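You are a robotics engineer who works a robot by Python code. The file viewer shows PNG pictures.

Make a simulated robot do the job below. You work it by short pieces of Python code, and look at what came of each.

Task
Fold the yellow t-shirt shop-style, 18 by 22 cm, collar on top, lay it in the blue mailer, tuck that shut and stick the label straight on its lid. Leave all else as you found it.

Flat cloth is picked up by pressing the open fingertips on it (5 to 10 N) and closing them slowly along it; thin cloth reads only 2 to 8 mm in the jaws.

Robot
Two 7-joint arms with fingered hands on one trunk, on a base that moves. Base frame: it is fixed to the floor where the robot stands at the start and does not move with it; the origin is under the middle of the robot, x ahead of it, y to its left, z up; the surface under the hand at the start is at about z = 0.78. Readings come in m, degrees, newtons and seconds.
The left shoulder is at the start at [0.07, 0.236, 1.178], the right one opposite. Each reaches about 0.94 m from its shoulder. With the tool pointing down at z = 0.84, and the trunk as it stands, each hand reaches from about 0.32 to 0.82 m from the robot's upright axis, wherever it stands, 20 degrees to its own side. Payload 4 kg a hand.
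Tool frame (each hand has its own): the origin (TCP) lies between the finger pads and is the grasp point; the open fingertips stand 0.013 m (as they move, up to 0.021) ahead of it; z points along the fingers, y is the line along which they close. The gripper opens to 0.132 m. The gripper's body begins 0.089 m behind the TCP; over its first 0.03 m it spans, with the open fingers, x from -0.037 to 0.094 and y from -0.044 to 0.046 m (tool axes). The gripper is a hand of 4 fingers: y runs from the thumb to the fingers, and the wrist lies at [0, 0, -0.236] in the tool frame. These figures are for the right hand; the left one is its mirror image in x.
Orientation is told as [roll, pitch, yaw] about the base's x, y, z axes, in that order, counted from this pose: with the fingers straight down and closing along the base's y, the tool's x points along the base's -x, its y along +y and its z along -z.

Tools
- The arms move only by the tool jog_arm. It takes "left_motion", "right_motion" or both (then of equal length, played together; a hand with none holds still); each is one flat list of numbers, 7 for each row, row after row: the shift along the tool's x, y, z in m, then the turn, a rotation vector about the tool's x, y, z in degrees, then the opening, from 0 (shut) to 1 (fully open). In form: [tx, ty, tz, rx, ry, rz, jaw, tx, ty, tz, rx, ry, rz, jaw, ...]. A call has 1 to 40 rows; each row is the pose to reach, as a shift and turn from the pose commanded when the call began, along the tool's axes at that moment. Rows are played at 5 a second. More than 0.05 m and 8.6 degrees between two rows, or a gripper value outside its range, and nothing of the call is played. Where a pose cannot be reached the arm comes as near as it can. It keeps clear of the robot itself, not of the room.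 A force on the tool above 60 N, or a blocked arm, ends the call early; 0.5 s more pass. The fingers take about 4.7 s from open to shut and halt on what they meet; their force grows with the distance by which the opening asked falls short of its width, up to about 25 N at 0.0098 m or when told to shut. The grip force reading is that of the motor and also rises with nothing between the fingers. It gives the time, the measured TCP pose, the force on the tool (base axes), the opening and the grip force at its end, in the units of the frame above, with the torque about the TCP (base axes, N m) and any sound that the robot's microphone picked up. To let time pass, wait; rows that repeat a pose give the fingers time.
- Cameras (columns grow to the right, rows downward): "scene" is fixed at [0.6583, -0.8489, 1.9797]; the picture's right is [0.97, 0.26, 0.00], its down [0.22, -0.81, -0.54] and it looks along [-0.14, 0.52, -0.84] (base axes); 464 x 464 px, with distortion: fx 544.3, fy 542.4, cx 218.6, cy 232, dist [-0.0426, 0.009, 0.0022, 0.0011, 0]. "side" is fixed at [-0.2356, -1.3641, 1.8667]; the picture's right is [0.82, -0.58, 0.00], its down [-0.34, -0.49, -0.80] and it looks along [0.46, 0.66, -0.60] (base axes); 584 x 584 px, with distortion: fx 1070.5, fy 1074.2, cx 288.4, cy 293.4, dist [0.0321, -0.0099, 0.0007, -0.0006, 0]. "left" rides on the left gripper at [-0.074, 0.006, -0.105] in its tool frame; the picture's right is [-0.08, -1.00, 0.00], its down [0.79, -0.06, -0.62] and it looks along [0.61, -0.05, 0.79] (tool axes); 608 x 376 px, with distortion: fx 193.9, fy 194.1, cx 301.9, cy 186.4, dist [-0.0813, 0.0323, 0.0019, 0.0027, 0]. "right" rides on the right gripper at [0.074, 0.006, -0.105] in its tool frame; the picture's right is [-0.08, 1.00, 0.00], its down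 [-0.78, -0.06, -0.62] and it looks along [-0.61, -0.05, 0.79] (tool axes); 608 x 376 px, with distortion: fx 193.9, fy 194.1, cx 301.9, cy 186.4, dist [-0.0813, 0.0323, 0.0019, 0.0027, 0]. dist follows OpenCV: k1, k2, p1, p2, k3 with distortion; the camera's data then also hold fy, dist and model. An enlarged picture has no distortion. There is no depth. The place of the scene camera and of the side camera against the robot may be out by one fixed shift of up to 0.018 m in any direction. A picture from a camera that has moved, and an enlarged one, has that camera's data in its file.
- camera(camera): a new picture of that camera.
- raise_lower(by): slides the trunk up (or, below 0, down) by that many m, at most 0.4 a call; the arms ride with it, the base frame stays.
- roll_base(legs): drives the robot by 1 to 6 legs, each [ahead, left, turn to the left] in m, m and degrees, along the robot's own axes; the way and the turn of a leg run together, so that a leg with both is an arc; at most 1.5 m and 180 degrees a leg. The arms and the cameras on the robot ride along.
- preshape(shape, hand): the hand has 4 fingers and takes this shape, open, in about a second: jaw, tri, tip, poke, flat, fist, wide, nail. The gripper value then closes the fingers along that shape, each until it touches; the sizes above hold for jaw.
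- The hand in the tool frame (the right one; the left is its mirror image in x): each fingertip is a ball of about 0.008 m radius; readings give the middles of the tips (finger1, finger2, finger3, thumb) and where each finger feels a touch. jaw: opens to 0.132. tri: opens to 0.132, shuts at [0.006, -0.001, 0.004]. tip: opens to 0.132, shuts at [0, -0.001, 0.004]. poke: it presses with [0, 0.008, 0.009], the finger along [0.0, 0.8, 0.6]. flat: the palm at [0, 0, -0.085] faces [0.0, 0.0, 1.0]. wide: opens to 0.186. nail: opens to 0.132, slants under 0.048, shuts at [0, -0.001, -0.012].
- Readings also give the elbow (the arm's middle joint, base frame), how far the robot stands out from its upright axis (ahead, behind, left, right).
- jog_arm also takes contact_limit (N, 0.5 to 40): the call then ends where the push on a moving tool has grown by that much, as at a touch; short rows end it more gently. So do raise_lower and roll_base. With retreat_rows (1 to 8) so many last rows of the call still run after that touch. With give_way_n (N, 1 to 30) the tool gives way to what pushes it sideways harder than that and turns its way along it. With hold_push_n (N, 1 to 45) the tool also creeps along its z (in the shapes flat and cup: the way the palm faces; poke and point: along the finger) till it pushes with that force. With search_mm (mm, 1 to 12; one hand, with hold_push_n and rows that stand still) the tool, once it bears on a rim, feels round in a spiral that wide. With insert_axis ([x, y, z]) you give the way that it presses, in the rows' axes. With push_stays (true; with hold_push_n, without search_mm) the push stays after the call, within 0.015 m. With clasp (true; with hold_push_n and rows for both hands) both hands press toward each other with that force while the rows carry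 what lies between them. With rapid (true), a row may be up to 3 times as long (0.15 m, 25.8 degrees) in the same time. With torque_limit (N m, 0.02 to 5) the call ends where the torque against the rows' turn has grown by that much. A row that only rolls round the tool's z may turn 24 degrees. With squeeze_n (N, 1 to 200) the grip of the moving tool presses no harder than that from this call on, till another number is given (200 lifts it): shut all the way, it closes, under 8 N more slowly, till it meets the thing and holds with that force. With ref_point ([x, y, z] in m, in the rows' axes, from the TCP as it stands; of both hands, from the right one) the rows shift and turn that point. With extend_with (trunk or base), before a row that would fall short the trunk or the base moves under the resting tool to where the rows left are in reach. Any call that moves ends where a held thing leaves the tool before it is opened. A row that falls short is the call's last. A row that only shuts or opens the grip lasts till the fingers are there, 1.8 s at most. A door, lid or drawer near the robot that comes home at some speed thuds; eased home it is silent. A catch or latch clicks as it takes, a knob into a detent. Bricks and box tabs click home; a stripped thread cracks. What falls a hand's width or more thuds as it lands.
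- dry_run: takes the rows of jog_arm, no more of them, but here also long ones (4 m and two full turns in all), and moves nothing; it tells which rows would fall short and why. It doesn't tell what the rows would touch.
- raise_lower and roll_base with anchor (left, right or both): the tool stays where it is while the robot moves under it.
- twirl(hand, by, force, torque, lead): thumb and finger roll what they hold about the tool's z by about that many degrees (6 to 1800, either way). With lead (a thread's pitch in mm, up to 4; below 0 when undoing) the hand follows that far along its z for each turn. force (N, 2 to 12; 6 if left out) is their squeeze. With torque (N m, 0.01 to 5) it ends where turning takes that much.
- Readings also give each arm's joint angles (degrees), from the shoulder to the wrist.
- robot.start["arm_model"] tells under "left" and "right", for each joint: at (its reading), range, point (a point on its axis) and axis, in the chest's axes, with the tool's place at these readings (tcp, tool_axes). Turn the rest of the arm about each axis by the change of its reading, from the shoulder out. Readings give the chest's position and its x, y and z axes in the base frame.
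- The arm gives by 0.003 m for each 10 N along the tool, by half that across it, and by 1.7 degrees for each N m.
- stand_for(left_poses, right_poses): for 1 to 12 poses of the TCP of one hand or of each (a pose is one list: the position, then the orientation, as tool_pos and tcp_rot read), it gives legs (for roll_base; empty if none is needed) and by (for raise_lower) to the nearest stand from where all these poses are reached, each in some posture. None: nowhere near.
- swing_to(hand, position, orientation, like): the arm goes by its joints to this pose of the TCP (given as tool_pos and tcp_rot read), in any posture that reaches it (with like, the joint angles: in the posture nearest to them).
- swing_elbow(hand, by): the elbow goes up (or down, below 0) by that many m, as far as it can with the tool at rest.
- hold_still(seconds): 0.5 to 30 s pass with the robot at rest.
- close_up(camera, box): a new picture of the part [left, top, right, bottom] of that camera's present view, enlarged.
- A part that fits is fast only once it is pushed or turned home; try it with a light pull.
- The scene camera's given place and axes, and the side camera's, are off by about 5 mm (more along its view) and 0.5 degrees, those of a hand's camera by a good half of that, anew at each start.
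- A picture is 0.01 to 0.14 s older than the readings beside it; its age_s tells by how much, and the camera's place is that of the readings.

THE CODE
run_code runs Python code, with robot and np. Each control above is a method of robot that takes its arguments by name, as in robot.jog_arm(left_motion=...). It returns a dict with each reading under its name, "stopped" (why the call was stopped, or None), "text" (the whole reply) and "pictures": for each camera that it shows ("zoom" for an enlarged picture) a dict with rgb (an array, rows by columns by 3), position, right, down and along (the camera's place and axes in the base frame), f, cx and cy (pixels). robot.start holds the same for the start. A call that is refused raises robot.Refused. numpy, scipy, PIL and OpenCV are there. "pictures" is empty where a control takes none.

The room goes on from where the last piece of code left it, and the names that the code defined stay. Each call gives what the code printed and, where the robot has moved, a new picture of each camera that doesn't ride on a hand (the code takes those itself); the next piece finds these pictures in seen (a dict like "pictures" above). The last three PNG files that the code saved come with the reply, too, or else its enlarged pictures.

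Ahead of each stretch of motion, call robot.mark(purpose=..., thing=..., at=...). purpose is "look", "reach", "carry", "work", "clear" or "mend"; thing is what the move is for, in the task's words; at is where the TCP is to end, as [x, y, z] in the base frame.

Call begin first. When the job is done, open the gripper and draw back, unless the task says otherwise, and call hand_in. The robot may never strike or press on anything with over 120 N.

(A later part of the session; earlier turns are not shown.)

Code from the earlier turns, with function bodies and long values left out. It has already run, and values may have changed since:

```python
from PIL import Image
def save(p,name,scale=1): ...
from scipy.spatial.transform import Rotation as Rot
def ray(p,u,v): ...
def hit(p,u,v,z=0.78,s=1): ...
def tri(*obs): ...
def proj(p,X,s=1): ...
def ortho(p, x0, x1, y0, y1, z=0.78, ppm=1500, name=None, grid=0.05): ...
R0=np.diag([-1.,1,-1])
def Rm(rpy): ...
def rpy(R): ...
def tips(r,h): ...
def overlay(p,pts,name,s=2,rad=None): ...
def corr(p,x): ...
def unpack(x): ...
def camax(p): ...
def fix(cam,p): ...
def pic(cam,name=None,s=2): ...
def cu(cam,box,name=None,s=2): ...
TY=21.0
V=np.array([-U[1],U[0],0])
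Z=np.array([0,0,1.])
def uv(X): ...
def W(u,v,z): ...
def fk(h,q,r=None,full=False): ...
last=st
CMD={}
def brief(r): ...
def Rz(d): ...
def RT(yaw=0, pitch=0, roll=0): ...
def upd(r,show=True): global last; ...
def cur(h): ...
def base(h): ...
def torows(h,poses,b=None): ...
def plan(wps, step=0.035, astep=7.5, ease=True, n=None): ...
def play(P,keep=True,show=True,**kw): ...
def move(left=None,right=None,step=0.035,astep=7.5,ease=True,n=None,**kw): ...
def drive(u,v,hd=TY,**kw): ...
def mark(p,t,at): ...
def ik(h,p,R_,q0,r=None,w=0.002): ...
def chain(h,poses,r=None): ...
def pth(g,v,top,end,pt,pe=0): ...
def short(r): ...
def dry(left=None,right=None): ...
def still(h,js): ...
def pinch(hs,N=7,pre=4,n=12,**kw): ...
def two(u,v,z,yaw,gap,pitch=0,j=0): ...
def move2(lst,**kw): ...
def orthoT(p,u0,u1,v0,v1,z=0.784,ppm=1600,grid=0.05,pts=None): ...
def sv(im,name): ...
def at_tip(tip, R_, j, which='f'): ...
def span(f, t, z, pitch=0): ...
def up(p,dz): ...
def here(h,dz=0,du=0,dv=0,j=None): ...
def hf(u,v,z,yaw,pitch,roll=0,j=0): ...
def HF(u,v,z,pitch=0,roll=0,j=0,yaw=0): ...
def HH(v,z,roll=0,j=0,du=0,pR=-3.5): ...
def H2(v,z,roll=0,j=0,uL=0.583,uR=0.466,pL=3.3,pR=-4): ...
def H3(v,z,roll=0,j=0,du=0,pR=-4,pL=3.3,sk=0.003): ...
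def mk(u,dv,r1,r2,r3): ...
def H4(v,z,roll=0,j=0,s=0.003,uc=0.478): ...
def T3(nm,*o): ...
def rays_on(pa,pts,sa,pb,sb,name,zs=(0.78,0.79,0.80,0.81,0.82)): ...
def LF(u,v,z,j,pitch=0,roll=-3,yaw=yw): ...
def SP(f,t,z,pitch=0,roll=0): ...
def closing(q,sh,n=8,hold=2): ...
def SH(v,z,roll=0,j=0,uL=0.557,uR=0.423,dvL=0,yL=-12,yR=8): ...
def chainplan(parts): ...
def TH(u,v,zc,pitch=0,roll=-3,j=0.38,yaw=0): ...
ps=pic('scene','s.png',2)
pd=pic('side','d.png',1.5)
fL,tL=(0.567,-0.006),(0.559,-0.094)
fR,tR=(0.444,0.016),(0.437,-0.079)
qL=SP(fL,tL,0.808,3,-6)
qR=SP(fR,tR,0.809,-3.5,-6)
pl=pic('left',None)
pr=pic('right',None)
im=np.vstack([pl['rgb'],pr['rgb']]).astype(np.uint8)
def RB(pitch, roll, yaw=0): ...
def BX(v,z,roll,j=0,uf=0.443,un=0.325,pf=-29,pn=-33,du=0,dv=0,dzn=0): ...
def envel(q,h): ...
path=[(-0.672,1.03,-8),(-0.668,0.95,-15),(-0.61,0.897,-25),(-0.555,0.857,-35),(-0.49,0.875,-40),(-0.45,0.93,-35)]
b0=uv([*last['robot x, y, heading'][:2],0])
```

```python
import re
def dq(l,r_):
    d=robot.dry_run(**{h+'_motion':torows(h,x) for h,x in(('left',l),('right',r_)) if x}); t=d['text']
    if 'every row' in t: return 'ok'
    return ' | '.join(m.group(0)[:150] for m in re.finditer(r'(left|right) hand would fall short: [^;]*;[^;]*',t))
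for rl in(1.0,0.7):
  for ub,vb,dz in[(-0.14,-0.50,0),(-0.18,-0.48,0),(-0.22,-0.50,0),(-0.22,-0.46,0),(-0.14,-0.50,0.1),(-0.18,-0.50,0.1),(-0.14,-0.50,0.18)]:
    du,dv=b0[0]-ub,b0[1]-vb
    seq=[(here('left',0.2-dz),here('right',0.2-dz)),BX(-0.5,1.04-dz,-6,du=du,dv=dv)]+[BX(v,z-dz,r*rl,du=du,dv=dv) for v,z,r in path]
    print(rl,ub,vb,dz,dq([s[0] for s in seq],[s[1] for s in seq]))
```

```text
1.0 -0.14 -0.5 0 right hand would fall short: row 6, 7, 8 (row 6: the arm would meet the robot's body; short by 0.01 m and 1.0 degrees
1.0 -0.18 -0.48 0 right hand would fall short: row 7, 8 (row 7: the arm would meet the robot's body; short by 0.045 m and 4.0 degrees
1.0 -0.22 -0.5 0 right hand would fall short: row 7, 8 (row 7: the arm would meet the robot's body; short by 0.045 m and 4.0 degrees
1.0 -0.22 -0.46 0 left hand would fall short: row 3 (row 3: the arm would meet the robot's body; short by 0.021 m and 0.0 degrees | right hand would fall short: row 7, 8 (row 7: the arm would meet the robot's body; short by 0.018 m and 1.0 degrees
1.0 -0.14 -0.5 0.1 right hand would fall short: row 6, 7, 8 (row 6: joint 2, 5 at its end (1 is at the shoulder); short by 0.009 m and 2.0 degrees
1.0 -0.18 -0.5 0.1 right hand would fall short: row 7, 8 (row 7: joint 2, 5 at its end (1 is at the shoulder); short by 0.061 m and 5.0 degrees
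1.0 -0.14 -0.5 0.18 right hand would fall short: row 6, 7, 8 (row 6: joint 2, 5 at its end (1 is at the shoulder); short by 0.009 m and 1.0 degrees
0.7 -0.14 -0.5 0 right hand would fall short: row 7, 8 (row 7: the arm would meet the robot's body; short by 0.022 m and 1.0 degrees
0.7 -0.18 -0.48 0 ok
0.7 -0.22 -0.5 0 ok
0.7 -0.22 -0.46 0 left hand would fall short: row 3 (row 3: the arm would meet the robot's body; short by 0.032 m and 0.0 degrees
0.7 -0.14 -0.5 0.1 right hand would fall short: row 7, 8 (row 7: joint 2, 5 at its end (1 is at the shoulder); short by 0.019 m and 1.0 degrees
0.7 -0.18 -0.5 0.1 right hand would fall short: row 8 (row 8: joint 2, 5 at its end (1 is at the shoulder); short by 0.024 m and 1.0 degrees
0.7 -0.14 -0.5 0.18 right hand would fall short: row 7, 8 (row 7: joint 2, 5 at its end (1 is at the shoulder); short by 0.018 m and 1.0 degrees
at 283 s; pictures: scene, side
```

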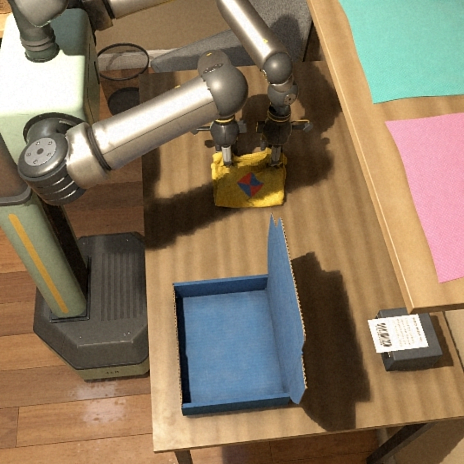

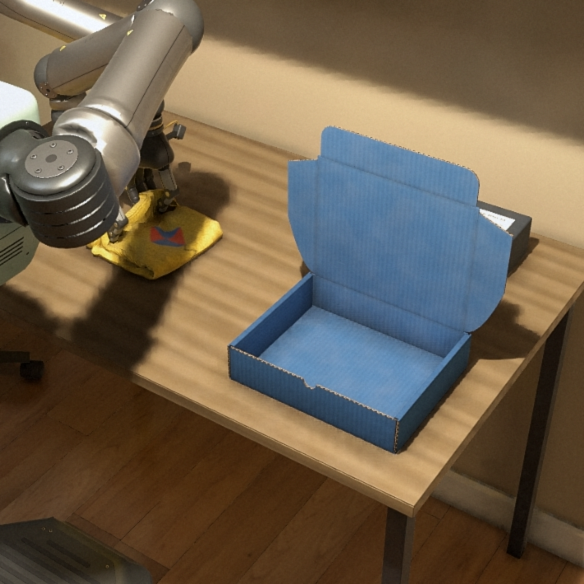

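```python
def rel(q,ub,vb,hd,dz=0):
    x,y,h=last['robot x, y, heading']; Rr=Rz(h-hd)
    return (np.array([x,y,0])+Rr@(q[0]-W(ub,vb,0))-Z*dz,Rr@q[1],q[2])
for ub,vb,hd in[(-0.14,-0.40,TY-15),(-0.14,-0.36,TY-20),(-0.17,-0.36,TY-20),(-0.14,-0.32,TY-25),(-0.12,-0.28,TY-32),(-0.17,-0.42,TY-12)]:
    seq=[(here('left',0.2),here('right',0.2))]+[tuple(rel(q,ub,vb,hd) for q in BX(v,z,r)) for v,z,r in [(-0.55,1.04,-6)]+path]
    print(ub,vb,hd,dq([s[0] for s in seq],[s[1] for s in seq]))
```

```text
-0.14 -0.4 6.0 right hand would fall short: row 7, 8 (row 7: the arm would meet the robot's body; short by 0.056 m and 5.0 degrees
-0.14 -0.36 1.0 right hand would fall short: row 7, 8 (row 7: the arm would meet the robot's body; short by 0.042 m and 4.0 degrees
-0.17 -0.36 1.0 right hand would fall short: row 7, 8 (row 7: the arm would meet the robot's body; short by 0.032 m and 2.0 degrees
-0.14 -0.32 -4.0 right hand would fall short: row 7, 8 (row 7: the arm would meet the robot's body; short by 0.034 m and 3.0 degrees
-0.12 -0.28 -11.0 right hand would fall short: row 7, 8 (row 7: the arm would meet the robot's body; short by 0.022 m and 2.0 degrees
-0.17 -0.42 9.0 right hand would fall short: row 7, 8 (row 7: the arm would meet the robot's body; short by 0.056 m and 5.0 degrees
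at 283 s; pictures: scene, side
```

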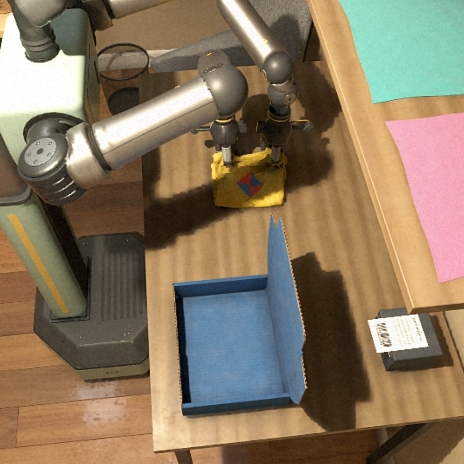

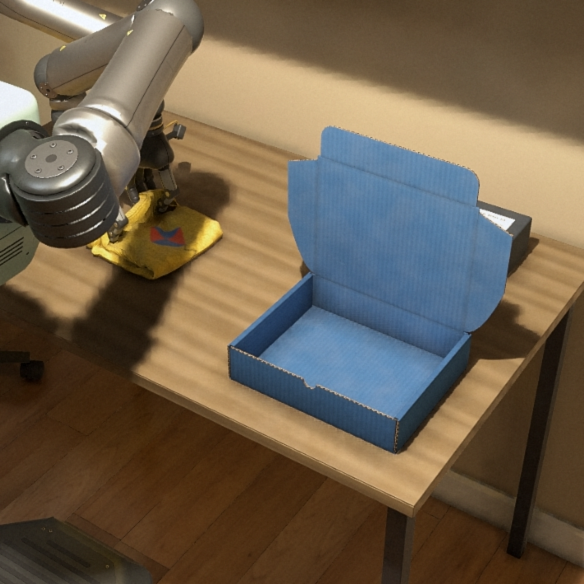

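```python
l1=(W(0.561,-0.060,0.86),RT(-5,2,-6),0); r1=(W(0.440,-0.046,0.862),RT(-3,-4,-6),0)
l2=(W(0.563,-0.062,0.95),RT(-2,-8,-6),0); r2=(W(0.444,-0.057,0.951),RT(-1,-13,-6),0)
l3,r3=BX(-0.055,1.04,-6,uf=0.573,un=0.456)
print(dq([l1,l2,l3],[r1,r2,r3]))
if dq([l1,l2,l3],[r1,r2,r3])=='ok':
    mark('carry','yellow t-shirt',r3[0])
    move(left=[l1,l2,l3],right=[r1,r2,r3],step=0.022,astep=5)
    pl=pic('left',None); pr=pic('right',None)
    im=np.vstack([pl['rgb'],pr['rgb']]).astype(np.uint8)
    Image.fromarray(im).resize((int(608*1.6),int(752*1.6)),Image.LANCZOS).save('h.png')
    c=proj(ps,W(0.51,-0.055,0.97))[0]; pz=cu('scene',[c[0]-55,c[1]-55,c[0]+55,c[1]+55],'z.png',2)
    c=proj(pd,W(0.51,-0.055,0.97))[0]; pz2=cu('side',[c[0]-90,c[1]-90,c[0]+90,c[1]+90],'z2.png',1.5)
```

```text
ok
t 286.9 stopped: None
  left uvz [ 0.5728 -0.055   1.0374] rpyT [ -6.4 -28.8   3.2] F [ 0.8 -0.3  0. ] w 0.01 g 13.9 elb [0.34 0.24 1.37] q [ 128   23 -110  113  -67    1  -88]
  right uvz [ 0.4568 -0.0551  1.0375] rpyT [ -6.9 -32.5   4. ] F [1.1 0.3 1.2] w 0.0084 g 12.8 elb [ 0.29 -0.28  1.44] q [ 142   -6 -107  117  -69   11  118]
at 288 s; pictures: scene, side, h.png, z.png, z2.png
```

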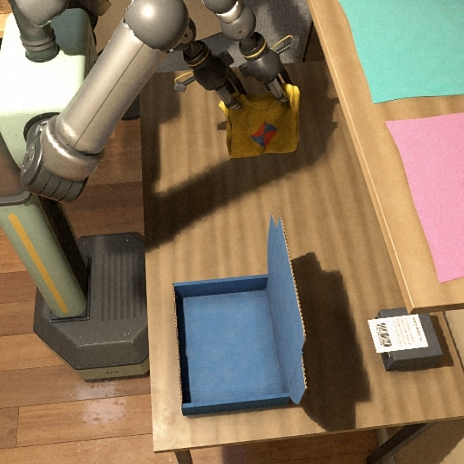

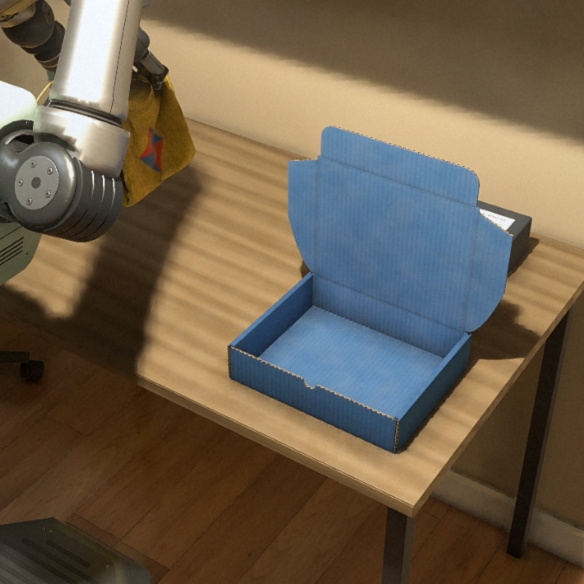

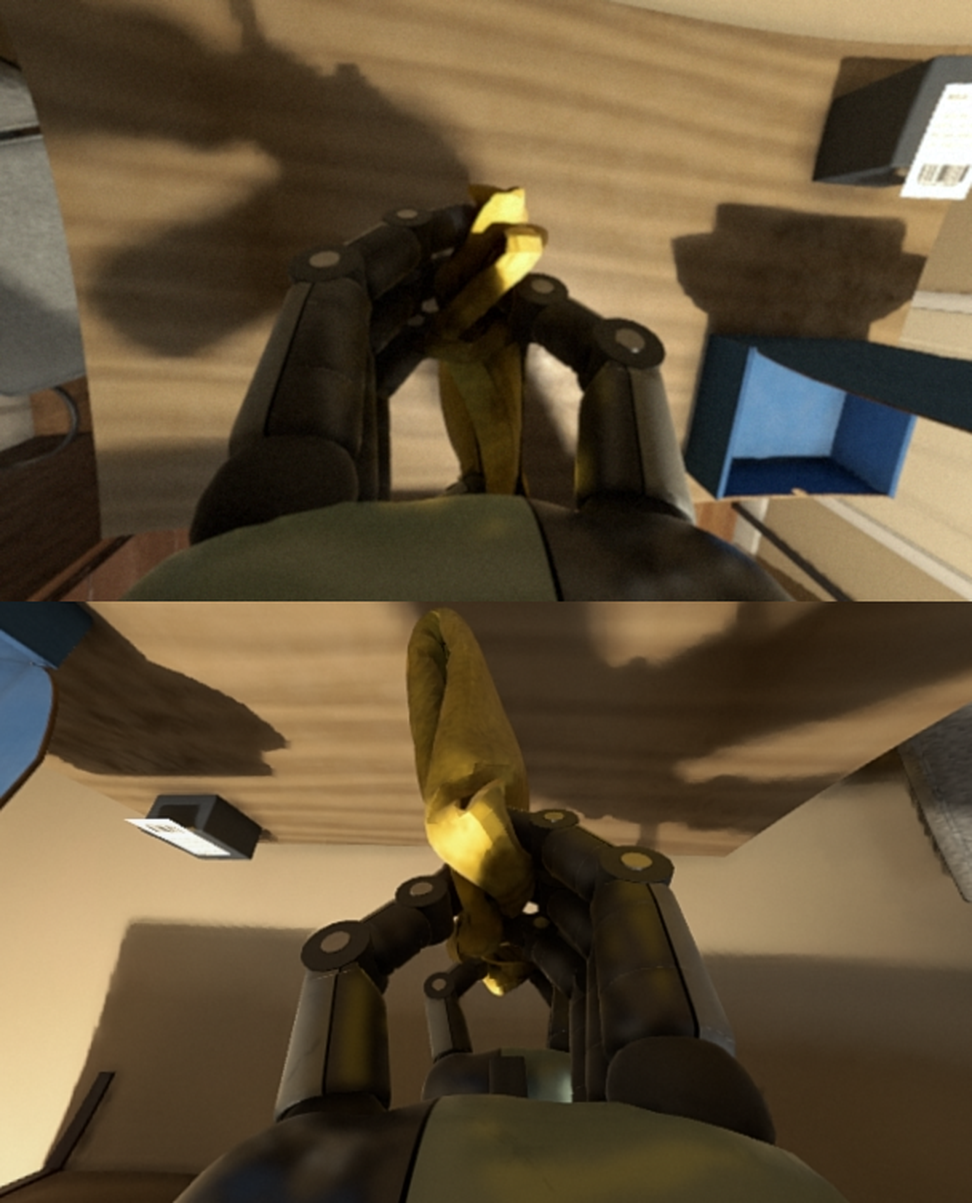

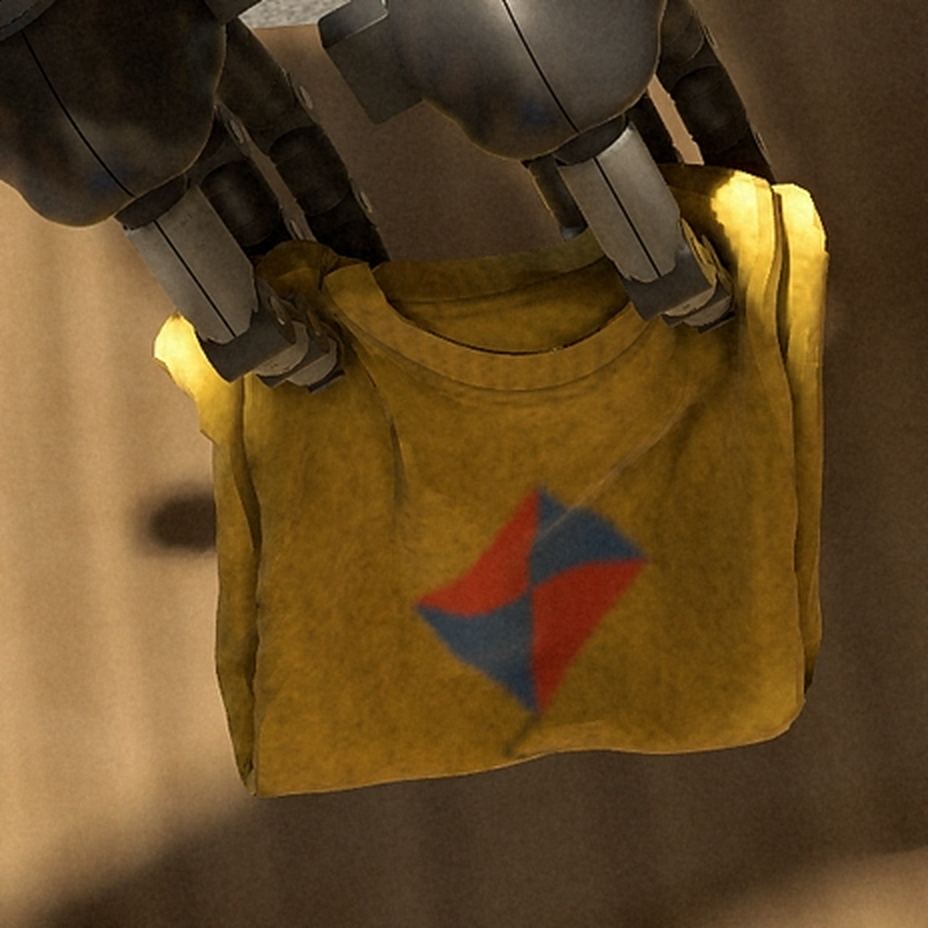

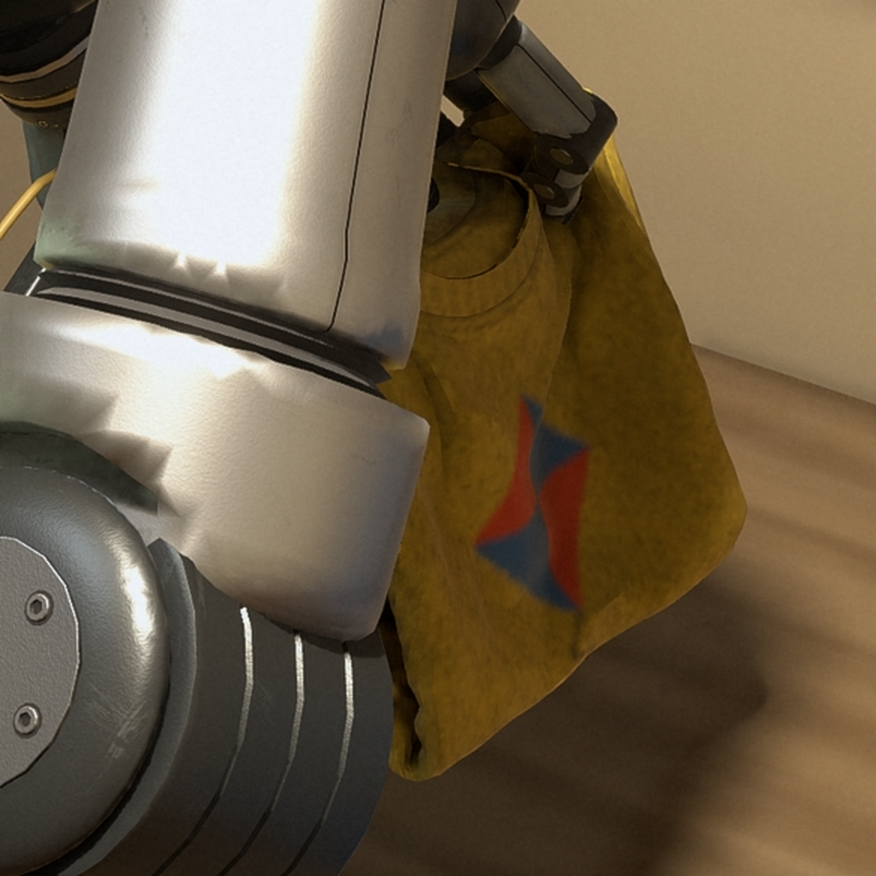

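```python
T3('near bottom',(pz,256,796,2),(pz2,415,778,1.5))
T3('far bottom',(pz,797,722,2),(pz2,742,528,1.5))
T3('mid bottom',(pz,508,757,2),(pz2,580,657,1.5))
T3('far top',(pz,815,198,2),(pz2,590,95,1.5))
T3('kite c',(pz,530,585,2),(pz2,537,505,1.5))
def hitv(p,px,py,v,s=2):
    o,d=ray(p,(px+.5)/s-.5,(py+.5)/s-.5); return uv(o+d*(v-o@V)/(d@V))
for nm,px,py in[('near top',157,350),('near side',217,600),('far side',822,600),('far top',828,250)]: print(nm,hitv(pz,px,py,-0.05))
print(last['text'])
```

```text
near bottom [ 0.4427 -0.0945  0.8777] [0.0025, 0.0025]
far bottom [ 0.609  -0.1097  0.9066] [0.0002, 0.0002]
mid bottom [ 0.5208 -0.1037  0.8935] [0.0002, 0.0002]
far top [ 0.6057 -0.0525  1.0649] [0.001, 0.001]
kite c [ 0.5274 -0.0824  0.946 ] [0.001, 0.001]
near top [ 0.4168 -0.05    1.0241]
near side [ 0.4356 -0.05    0.9162]
far side [ 0.6294 -0.05    0.8942]
far top [ 0.6124 -0.05    1.0436]
clock: 286.9
left_tool_pos: [0.5545, 0.1539, 1.0374]
left_tcp_rot: [-6.4, -28.8, 24.2]
left_contact_force: [0.9, 0.0, 0.0]
left_wrist_torque: [-0.03, 0.2, -0.01]
left_gripper_width: 0.01
left_gripper_force: 13.9
left_shape: jaw
left_fingertips: [[-0.0232, 0.0098, 0.0033], [0.0003, 0.0148, 0.0048], [0.0228, 0.0086, 0.0035], [-0.0001, -0.0089, 0.0006]]
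left_joint angles: [127.9, 22.7, -110.3, 113.0, -66.6, 0.9, -88.0]
left_elbow: [0.2318, 0.3409, 1.3719]
right_tool_pos: [0.4462, 0.1123, 1.0375]
right_tcp_rot: [-6.9, -32.5, 25.0]
right_contact_force: [0.9, 0.7, 1.2]
right_wrist_torque: [-0.11, 0.28, -0.01]
right_gripper_width: 0.0084
right_gripper_force: 12.8
right_shape: jaw
right_fingertips: [[0.0226, 0.0088, 0.004], [-0.0005, 0.0138, 0.0051], [-0.0236, 0.0054, 0.0026], [0.0003, -0.0099, 0.0018]]
right_joint angles: [142.1, -5.8, -107.2, 117.3, -68.6, 10.9, 118.0]
right_elbow: [0.3678, -0.156, 1.442]
left joints allow a turn about the tool's z of: [90.0, -260.0]
right joints allow a turn about the tool's z of: [50.0, -160.0]
trunk travel left (down, up): [-0.657, 0.283]
robot x, y, heading: [0.0405, -0.0996, 20.8]
stands out: [0.61, 0.29, 0.42, 0.3]
chest position: [0.0418, -0.0971, 1.1769]
chest axes: [[0.9341, 0.357, -0.0033], [-0.357, 0.9341, -0.0008], [0.0028, 0.0019, 1.0]]
at 288 s; pictures: none, as the robot has not moved
```

```python
def drive2(pts,**kw):
    x,y,h=last['robot x, y, heading']; p=np.array([x,y,0]); legs=[]
    for u,v,hd in pts:
        q=W(u,v,0); t=hd-h; d=Rz(-h-t/2)@(q-p)/np.sinc(t/360); legs.append([float(d[0]),float(d[1]),float(t)]); p=q; h=hd
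    r=robot.roll_base(legs=legs,**kw); CMD.clear(); upd(r)
    x,y,h=r['robot x, y, heading']; print(' base',uv([x,y,0]),h); return r
mark('carry','yellow t-shirt',W(0.276,-0.437,1.04))
drive2([(-0.165,-0.36,TY),(-0.18,-0.49,TY)])
ps=pic('scene','s.png',2)
```

```text
t 291.0 stopped: None
  left uvz [ 0.392  -0.4363  1.0379] rpyT [ -6.5 -29.1   3.6] F [ 0.6 -0.8  0. ] w 0.01 g 12.5 elb [ 0.16 -0.14  1.37] q [ 128   23 -110  114  -66    0  -88]
  right uvz [ 0.2767 -0.4377  1.038 ] rpyT [ -6.8 -32.5   4.3] F [ 0.9 -0.1  1.4] w 0.0084 g 12.8 elb [ 0.11 -0.66  1.44] q [ 142   -6 -107  117  -69   11  118]
 base [-0.1796 -0.4928  0.    ] 21.5
at 291 s; pictures: scene, side, s.png
```

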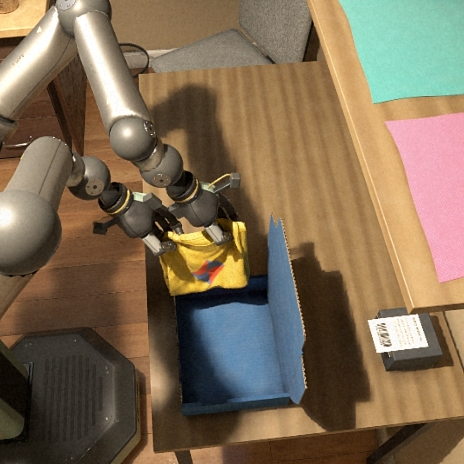

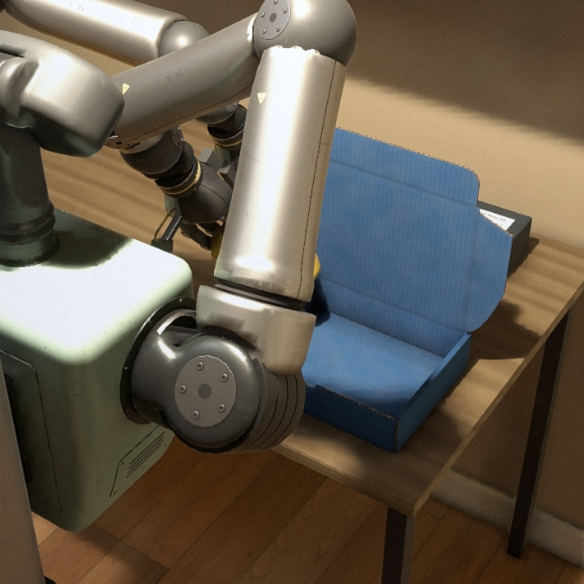

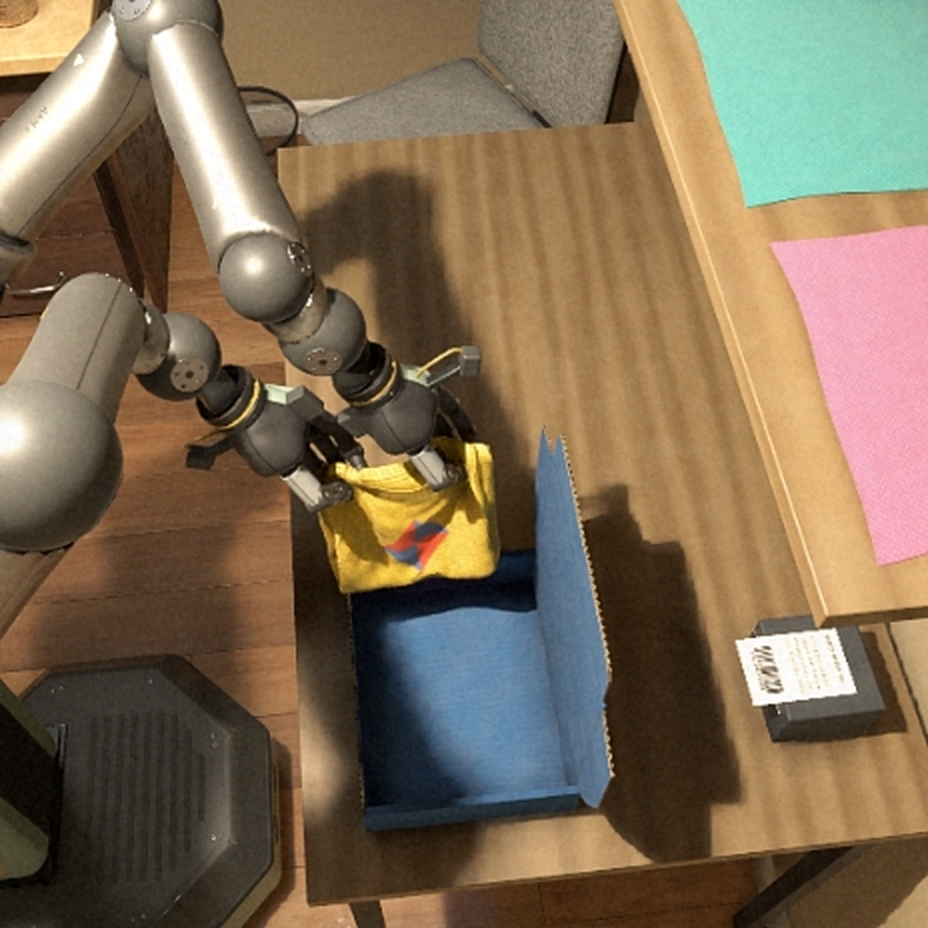

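```python
pz=cu('scene',[140,150,290,300],None)
pL,RL=cur('left'); pR,RR=cur('right')
pts=[tips(last,'left')[3],tips(last,'right')[3],pL+RL@np.array([-0.074,0.006,-0.105]),pL+RL@np.array([-0.094,0.006,-0.089]),pL+RL@np.array([-0.094,0.006,-0.119]),pR+RR@np.array([0.074,0.006,-0.105]),W(0.488,-0.4426,1.068),W(0.275,-0.442,0.849),W(0.488,-0.442,0.849)]
overlay(pz,np.array(pts),'z.png',2)
pl=pic('left',None); pr=pic('right',None)
im=np.vstack([pl['rgb'],pr['rgb']]).astype(np.uint8)
Image.fromarray(im).resize((int(608*1.6),int(752*1.6)),Image.LANCZOS).save('h.png')
kw=dict(uf=0.436,un=0.321)
lay=[(-0.60,1.038,-6),(-0.645,1.0,-7),(-0.642,0.955,-9),(-0.622,0.92,-15),(-0.59,0.885,-22),(-0.56,0.86,-28)]
seq=[BX(*a,**kw) for a in lay]+[BX(-0.50,0.875,-28,j=0.35,**kw),BX(-0.46,0.93,-22,j=0.4,**kw)]
print(dq([s[0] for s in seq],[s[1] for s in seq]))
```

```text
ok
at 292 s; pictures: scene, side, z.png, h.png
```

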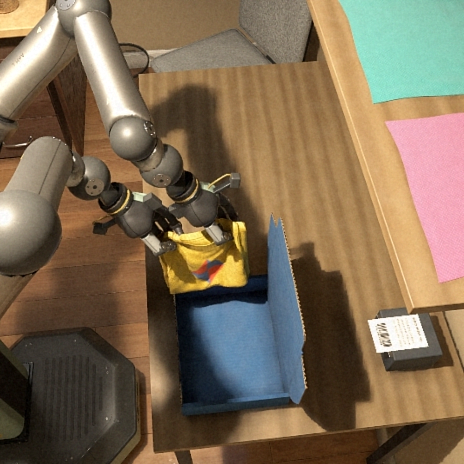

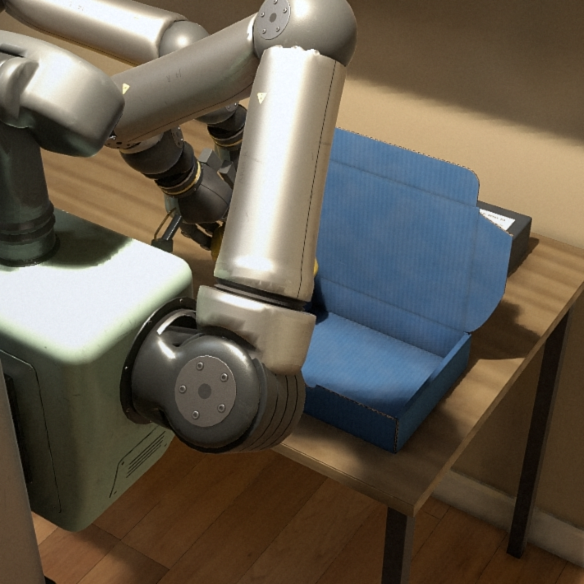

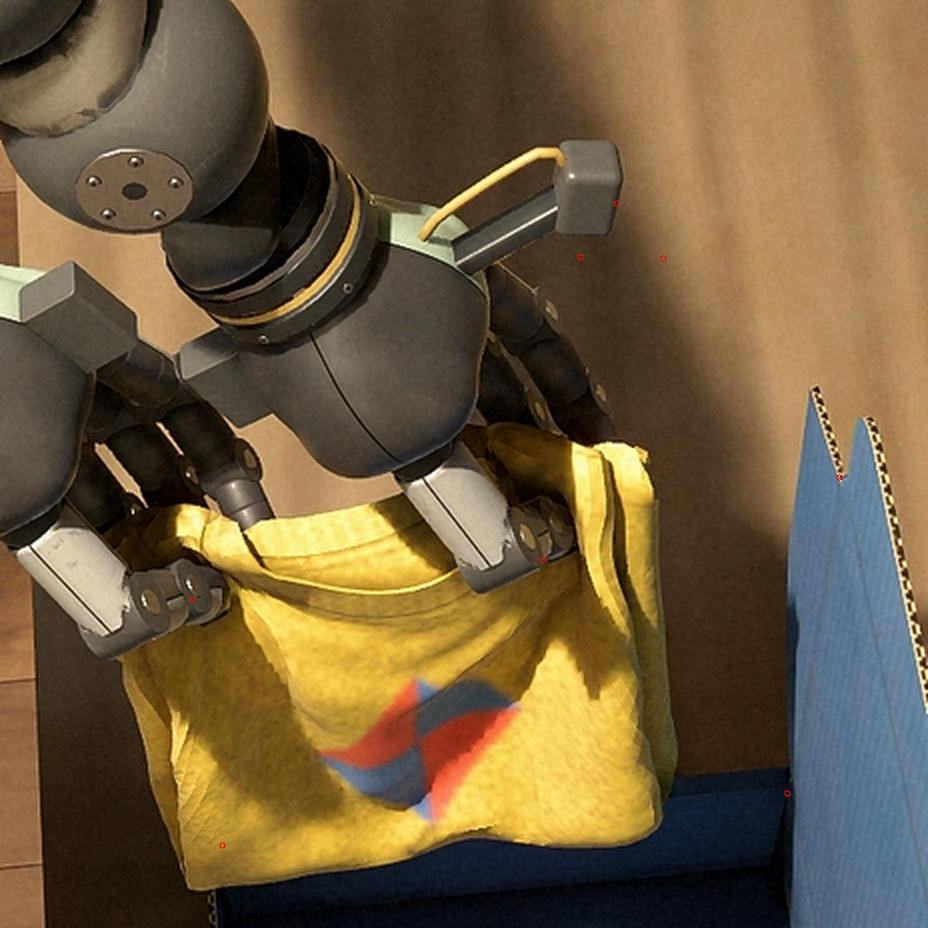

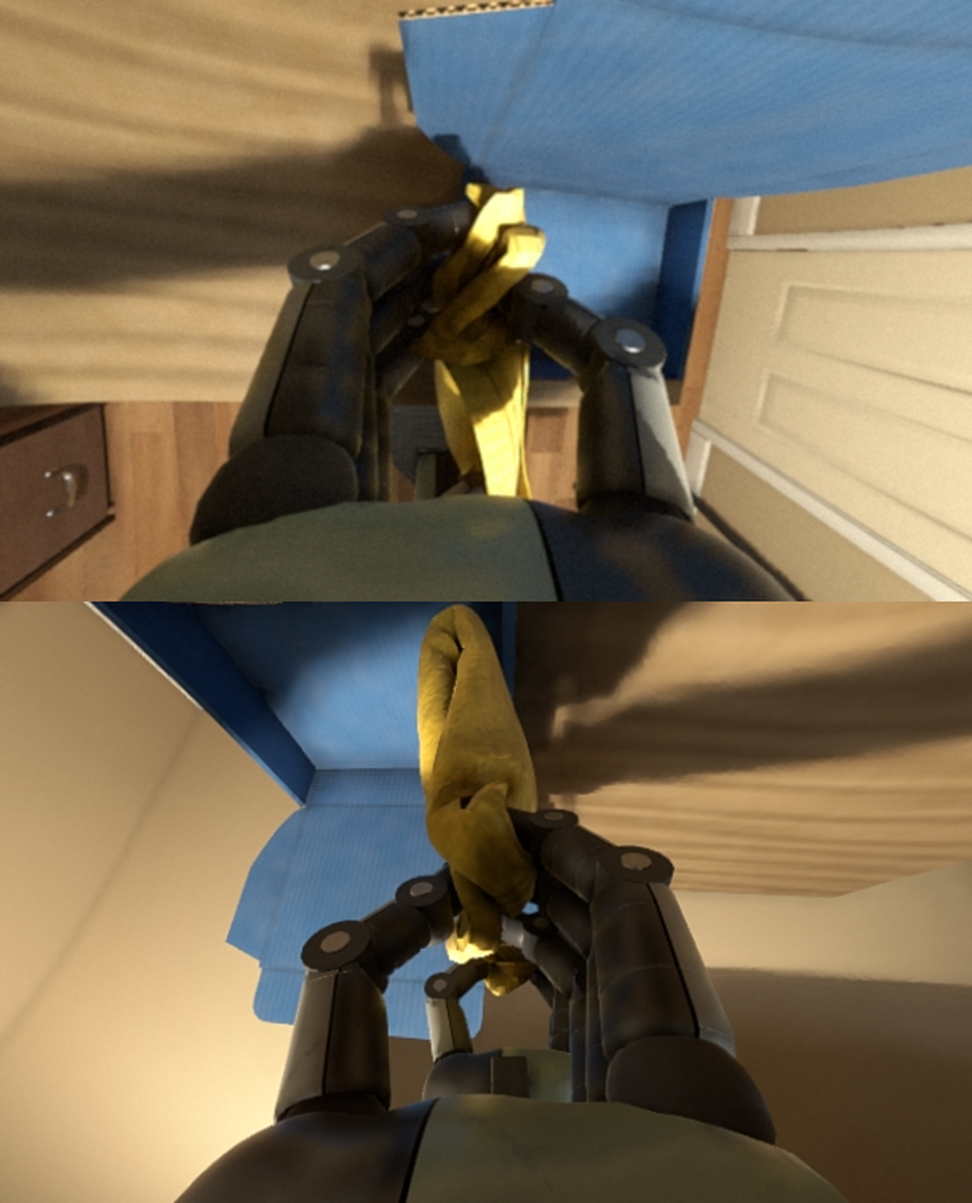

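```python
nb=T3('near bottom',(pz,190,888,2),(pr,452,607-601.6,1.6))
print(nb-uv(pR))
off=nb[1]-uv(pR)[1]
vt=-0.682-off
print(vt)
lay=[(vt+0.045,1.036,-6),(vt,0.995,-7),(vt+0.002,0.955,-9)]
seq=[BX(*a,**kw) for a in lay]
print(dq([s[0] for s in seq],[s[1] for s in seq]))
```

```text
near bottom [ 0.2629 -0.4686  0.8696] [0.0002, 0.0002]
[-0.0138 -0.0309 -0.1684]
-0.6511437437831051
ok
at 292 s; pictures: scene, side
```

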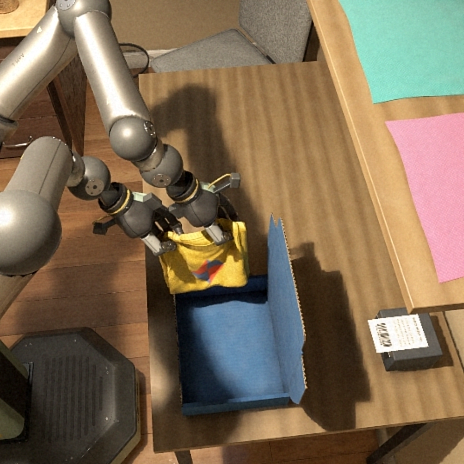

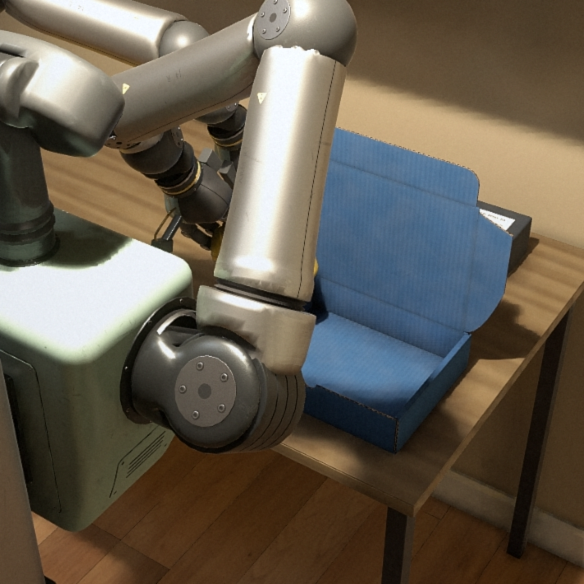

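```python
kw=dict(uf=0.438,un=0.322)
lay=[(-0.56,1.04,-6),(-0.63,1.015,-7),(-0.645,0.963,-9)]
seq=[BX(*a,**kw) for a in lay]
mark('carry','yellow t-shirt',seq[-1][1][0])
move2(seq,step=0.022)
pz=cu('scene',[160,250,330,420],'z.png',2)
pl=pic('left',None); pr=pic('right',None)
im=np.vstack([pl['rgb'],pr['rgb']]).astype(np.uint8)
Image.fromarray(im).resize((int(608*1.6),int(752*1.6)),Image.LANCZOS).save('h.png')
```

```text
t 295.8 stopped: None
  left uvz [ 0.4385 -0.6441  0.9627] rpyT [-10.2 -28.6   5.1] F [-0.2 -0.7  0.1] w 0.01 g 13.7 elb [ 0.2  -0.34  1.31] q [ 115  -10 -111   79  -61   -1  -87]
  right uvz [ 0.3225 -0.6436  0.9634] rpyT [-10.5 -32.5   5.8] F [ 1.2 -0.1  1.4] w 0.0084 g 12.6 elb [ 0.14 -0.82  1.4 ] q [ 135   20 -128  135  -65  -12  104]
at 296 s; pictures: scene, side, z.png, h.png
```

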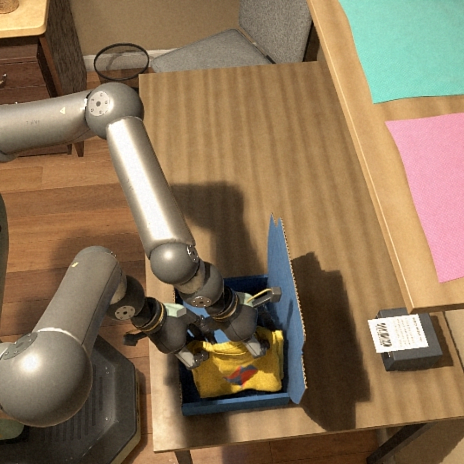

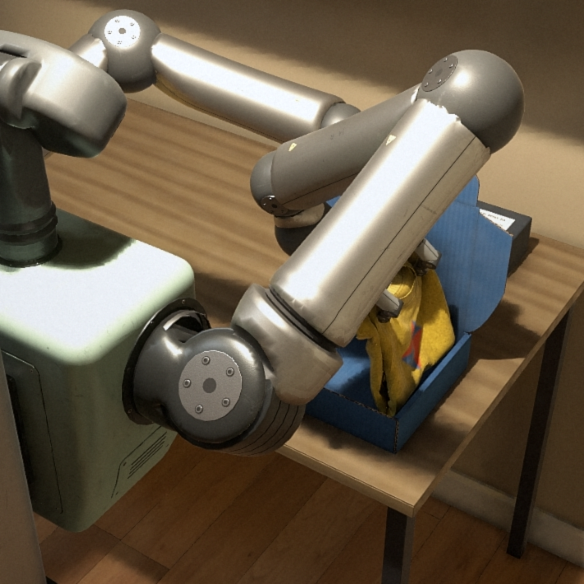

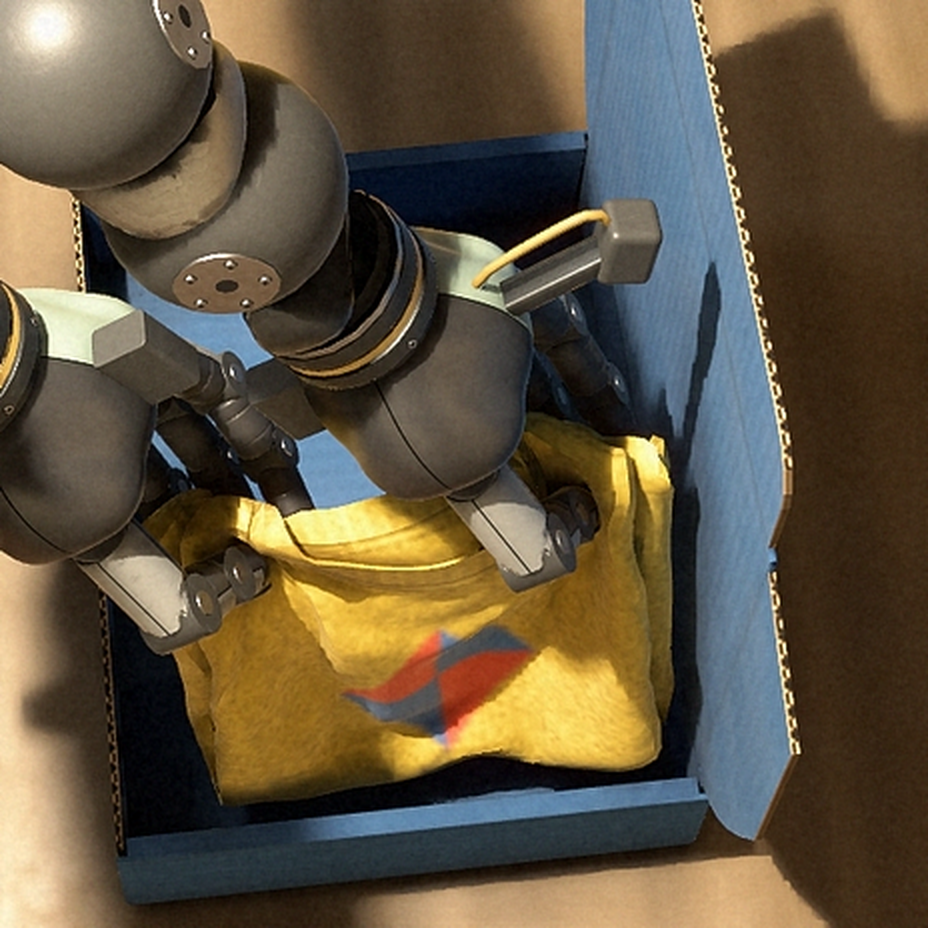

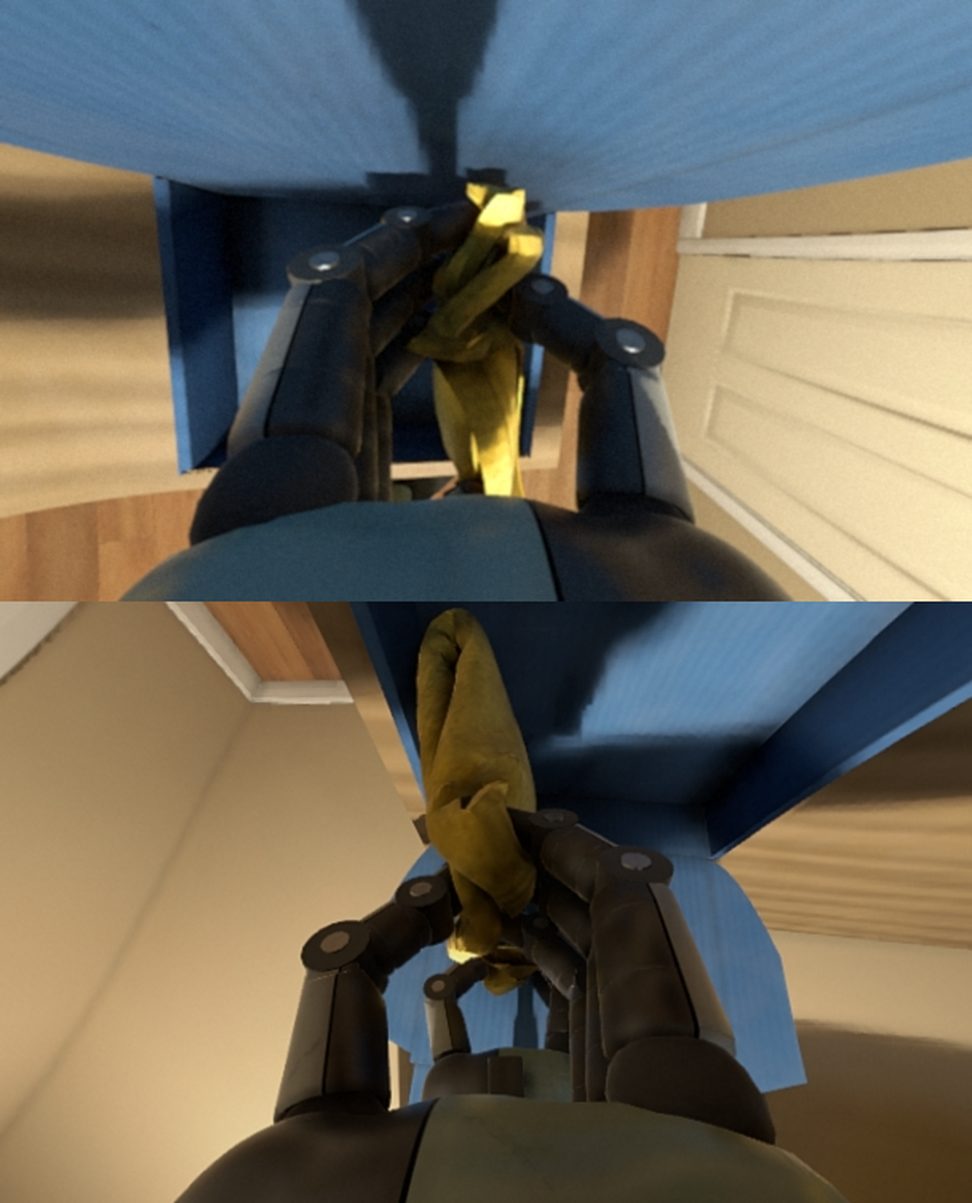

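```python
nb=T3('near bottom',(pz,222,803,2),(pr,452,610-601.6,1.6))
print('far',[uv(hit(pz,655,762,z,2)) for z in(0.81,0.825,0.84)])
pz2=cu('side',[340,230,500,450],'z2.png',2)
```

```text
near bottom [ 0.3099 -0.6857  0.7974] [0.0006, 0.0006]
far [array([ 0.4804, -0.6913,  0.81  ]), array([ 0.4783, -0.6955,  0.825 ]), array([ 0.4762, -0.6997,  0.84  ])]
at 296 s; pictures: z2.png
```

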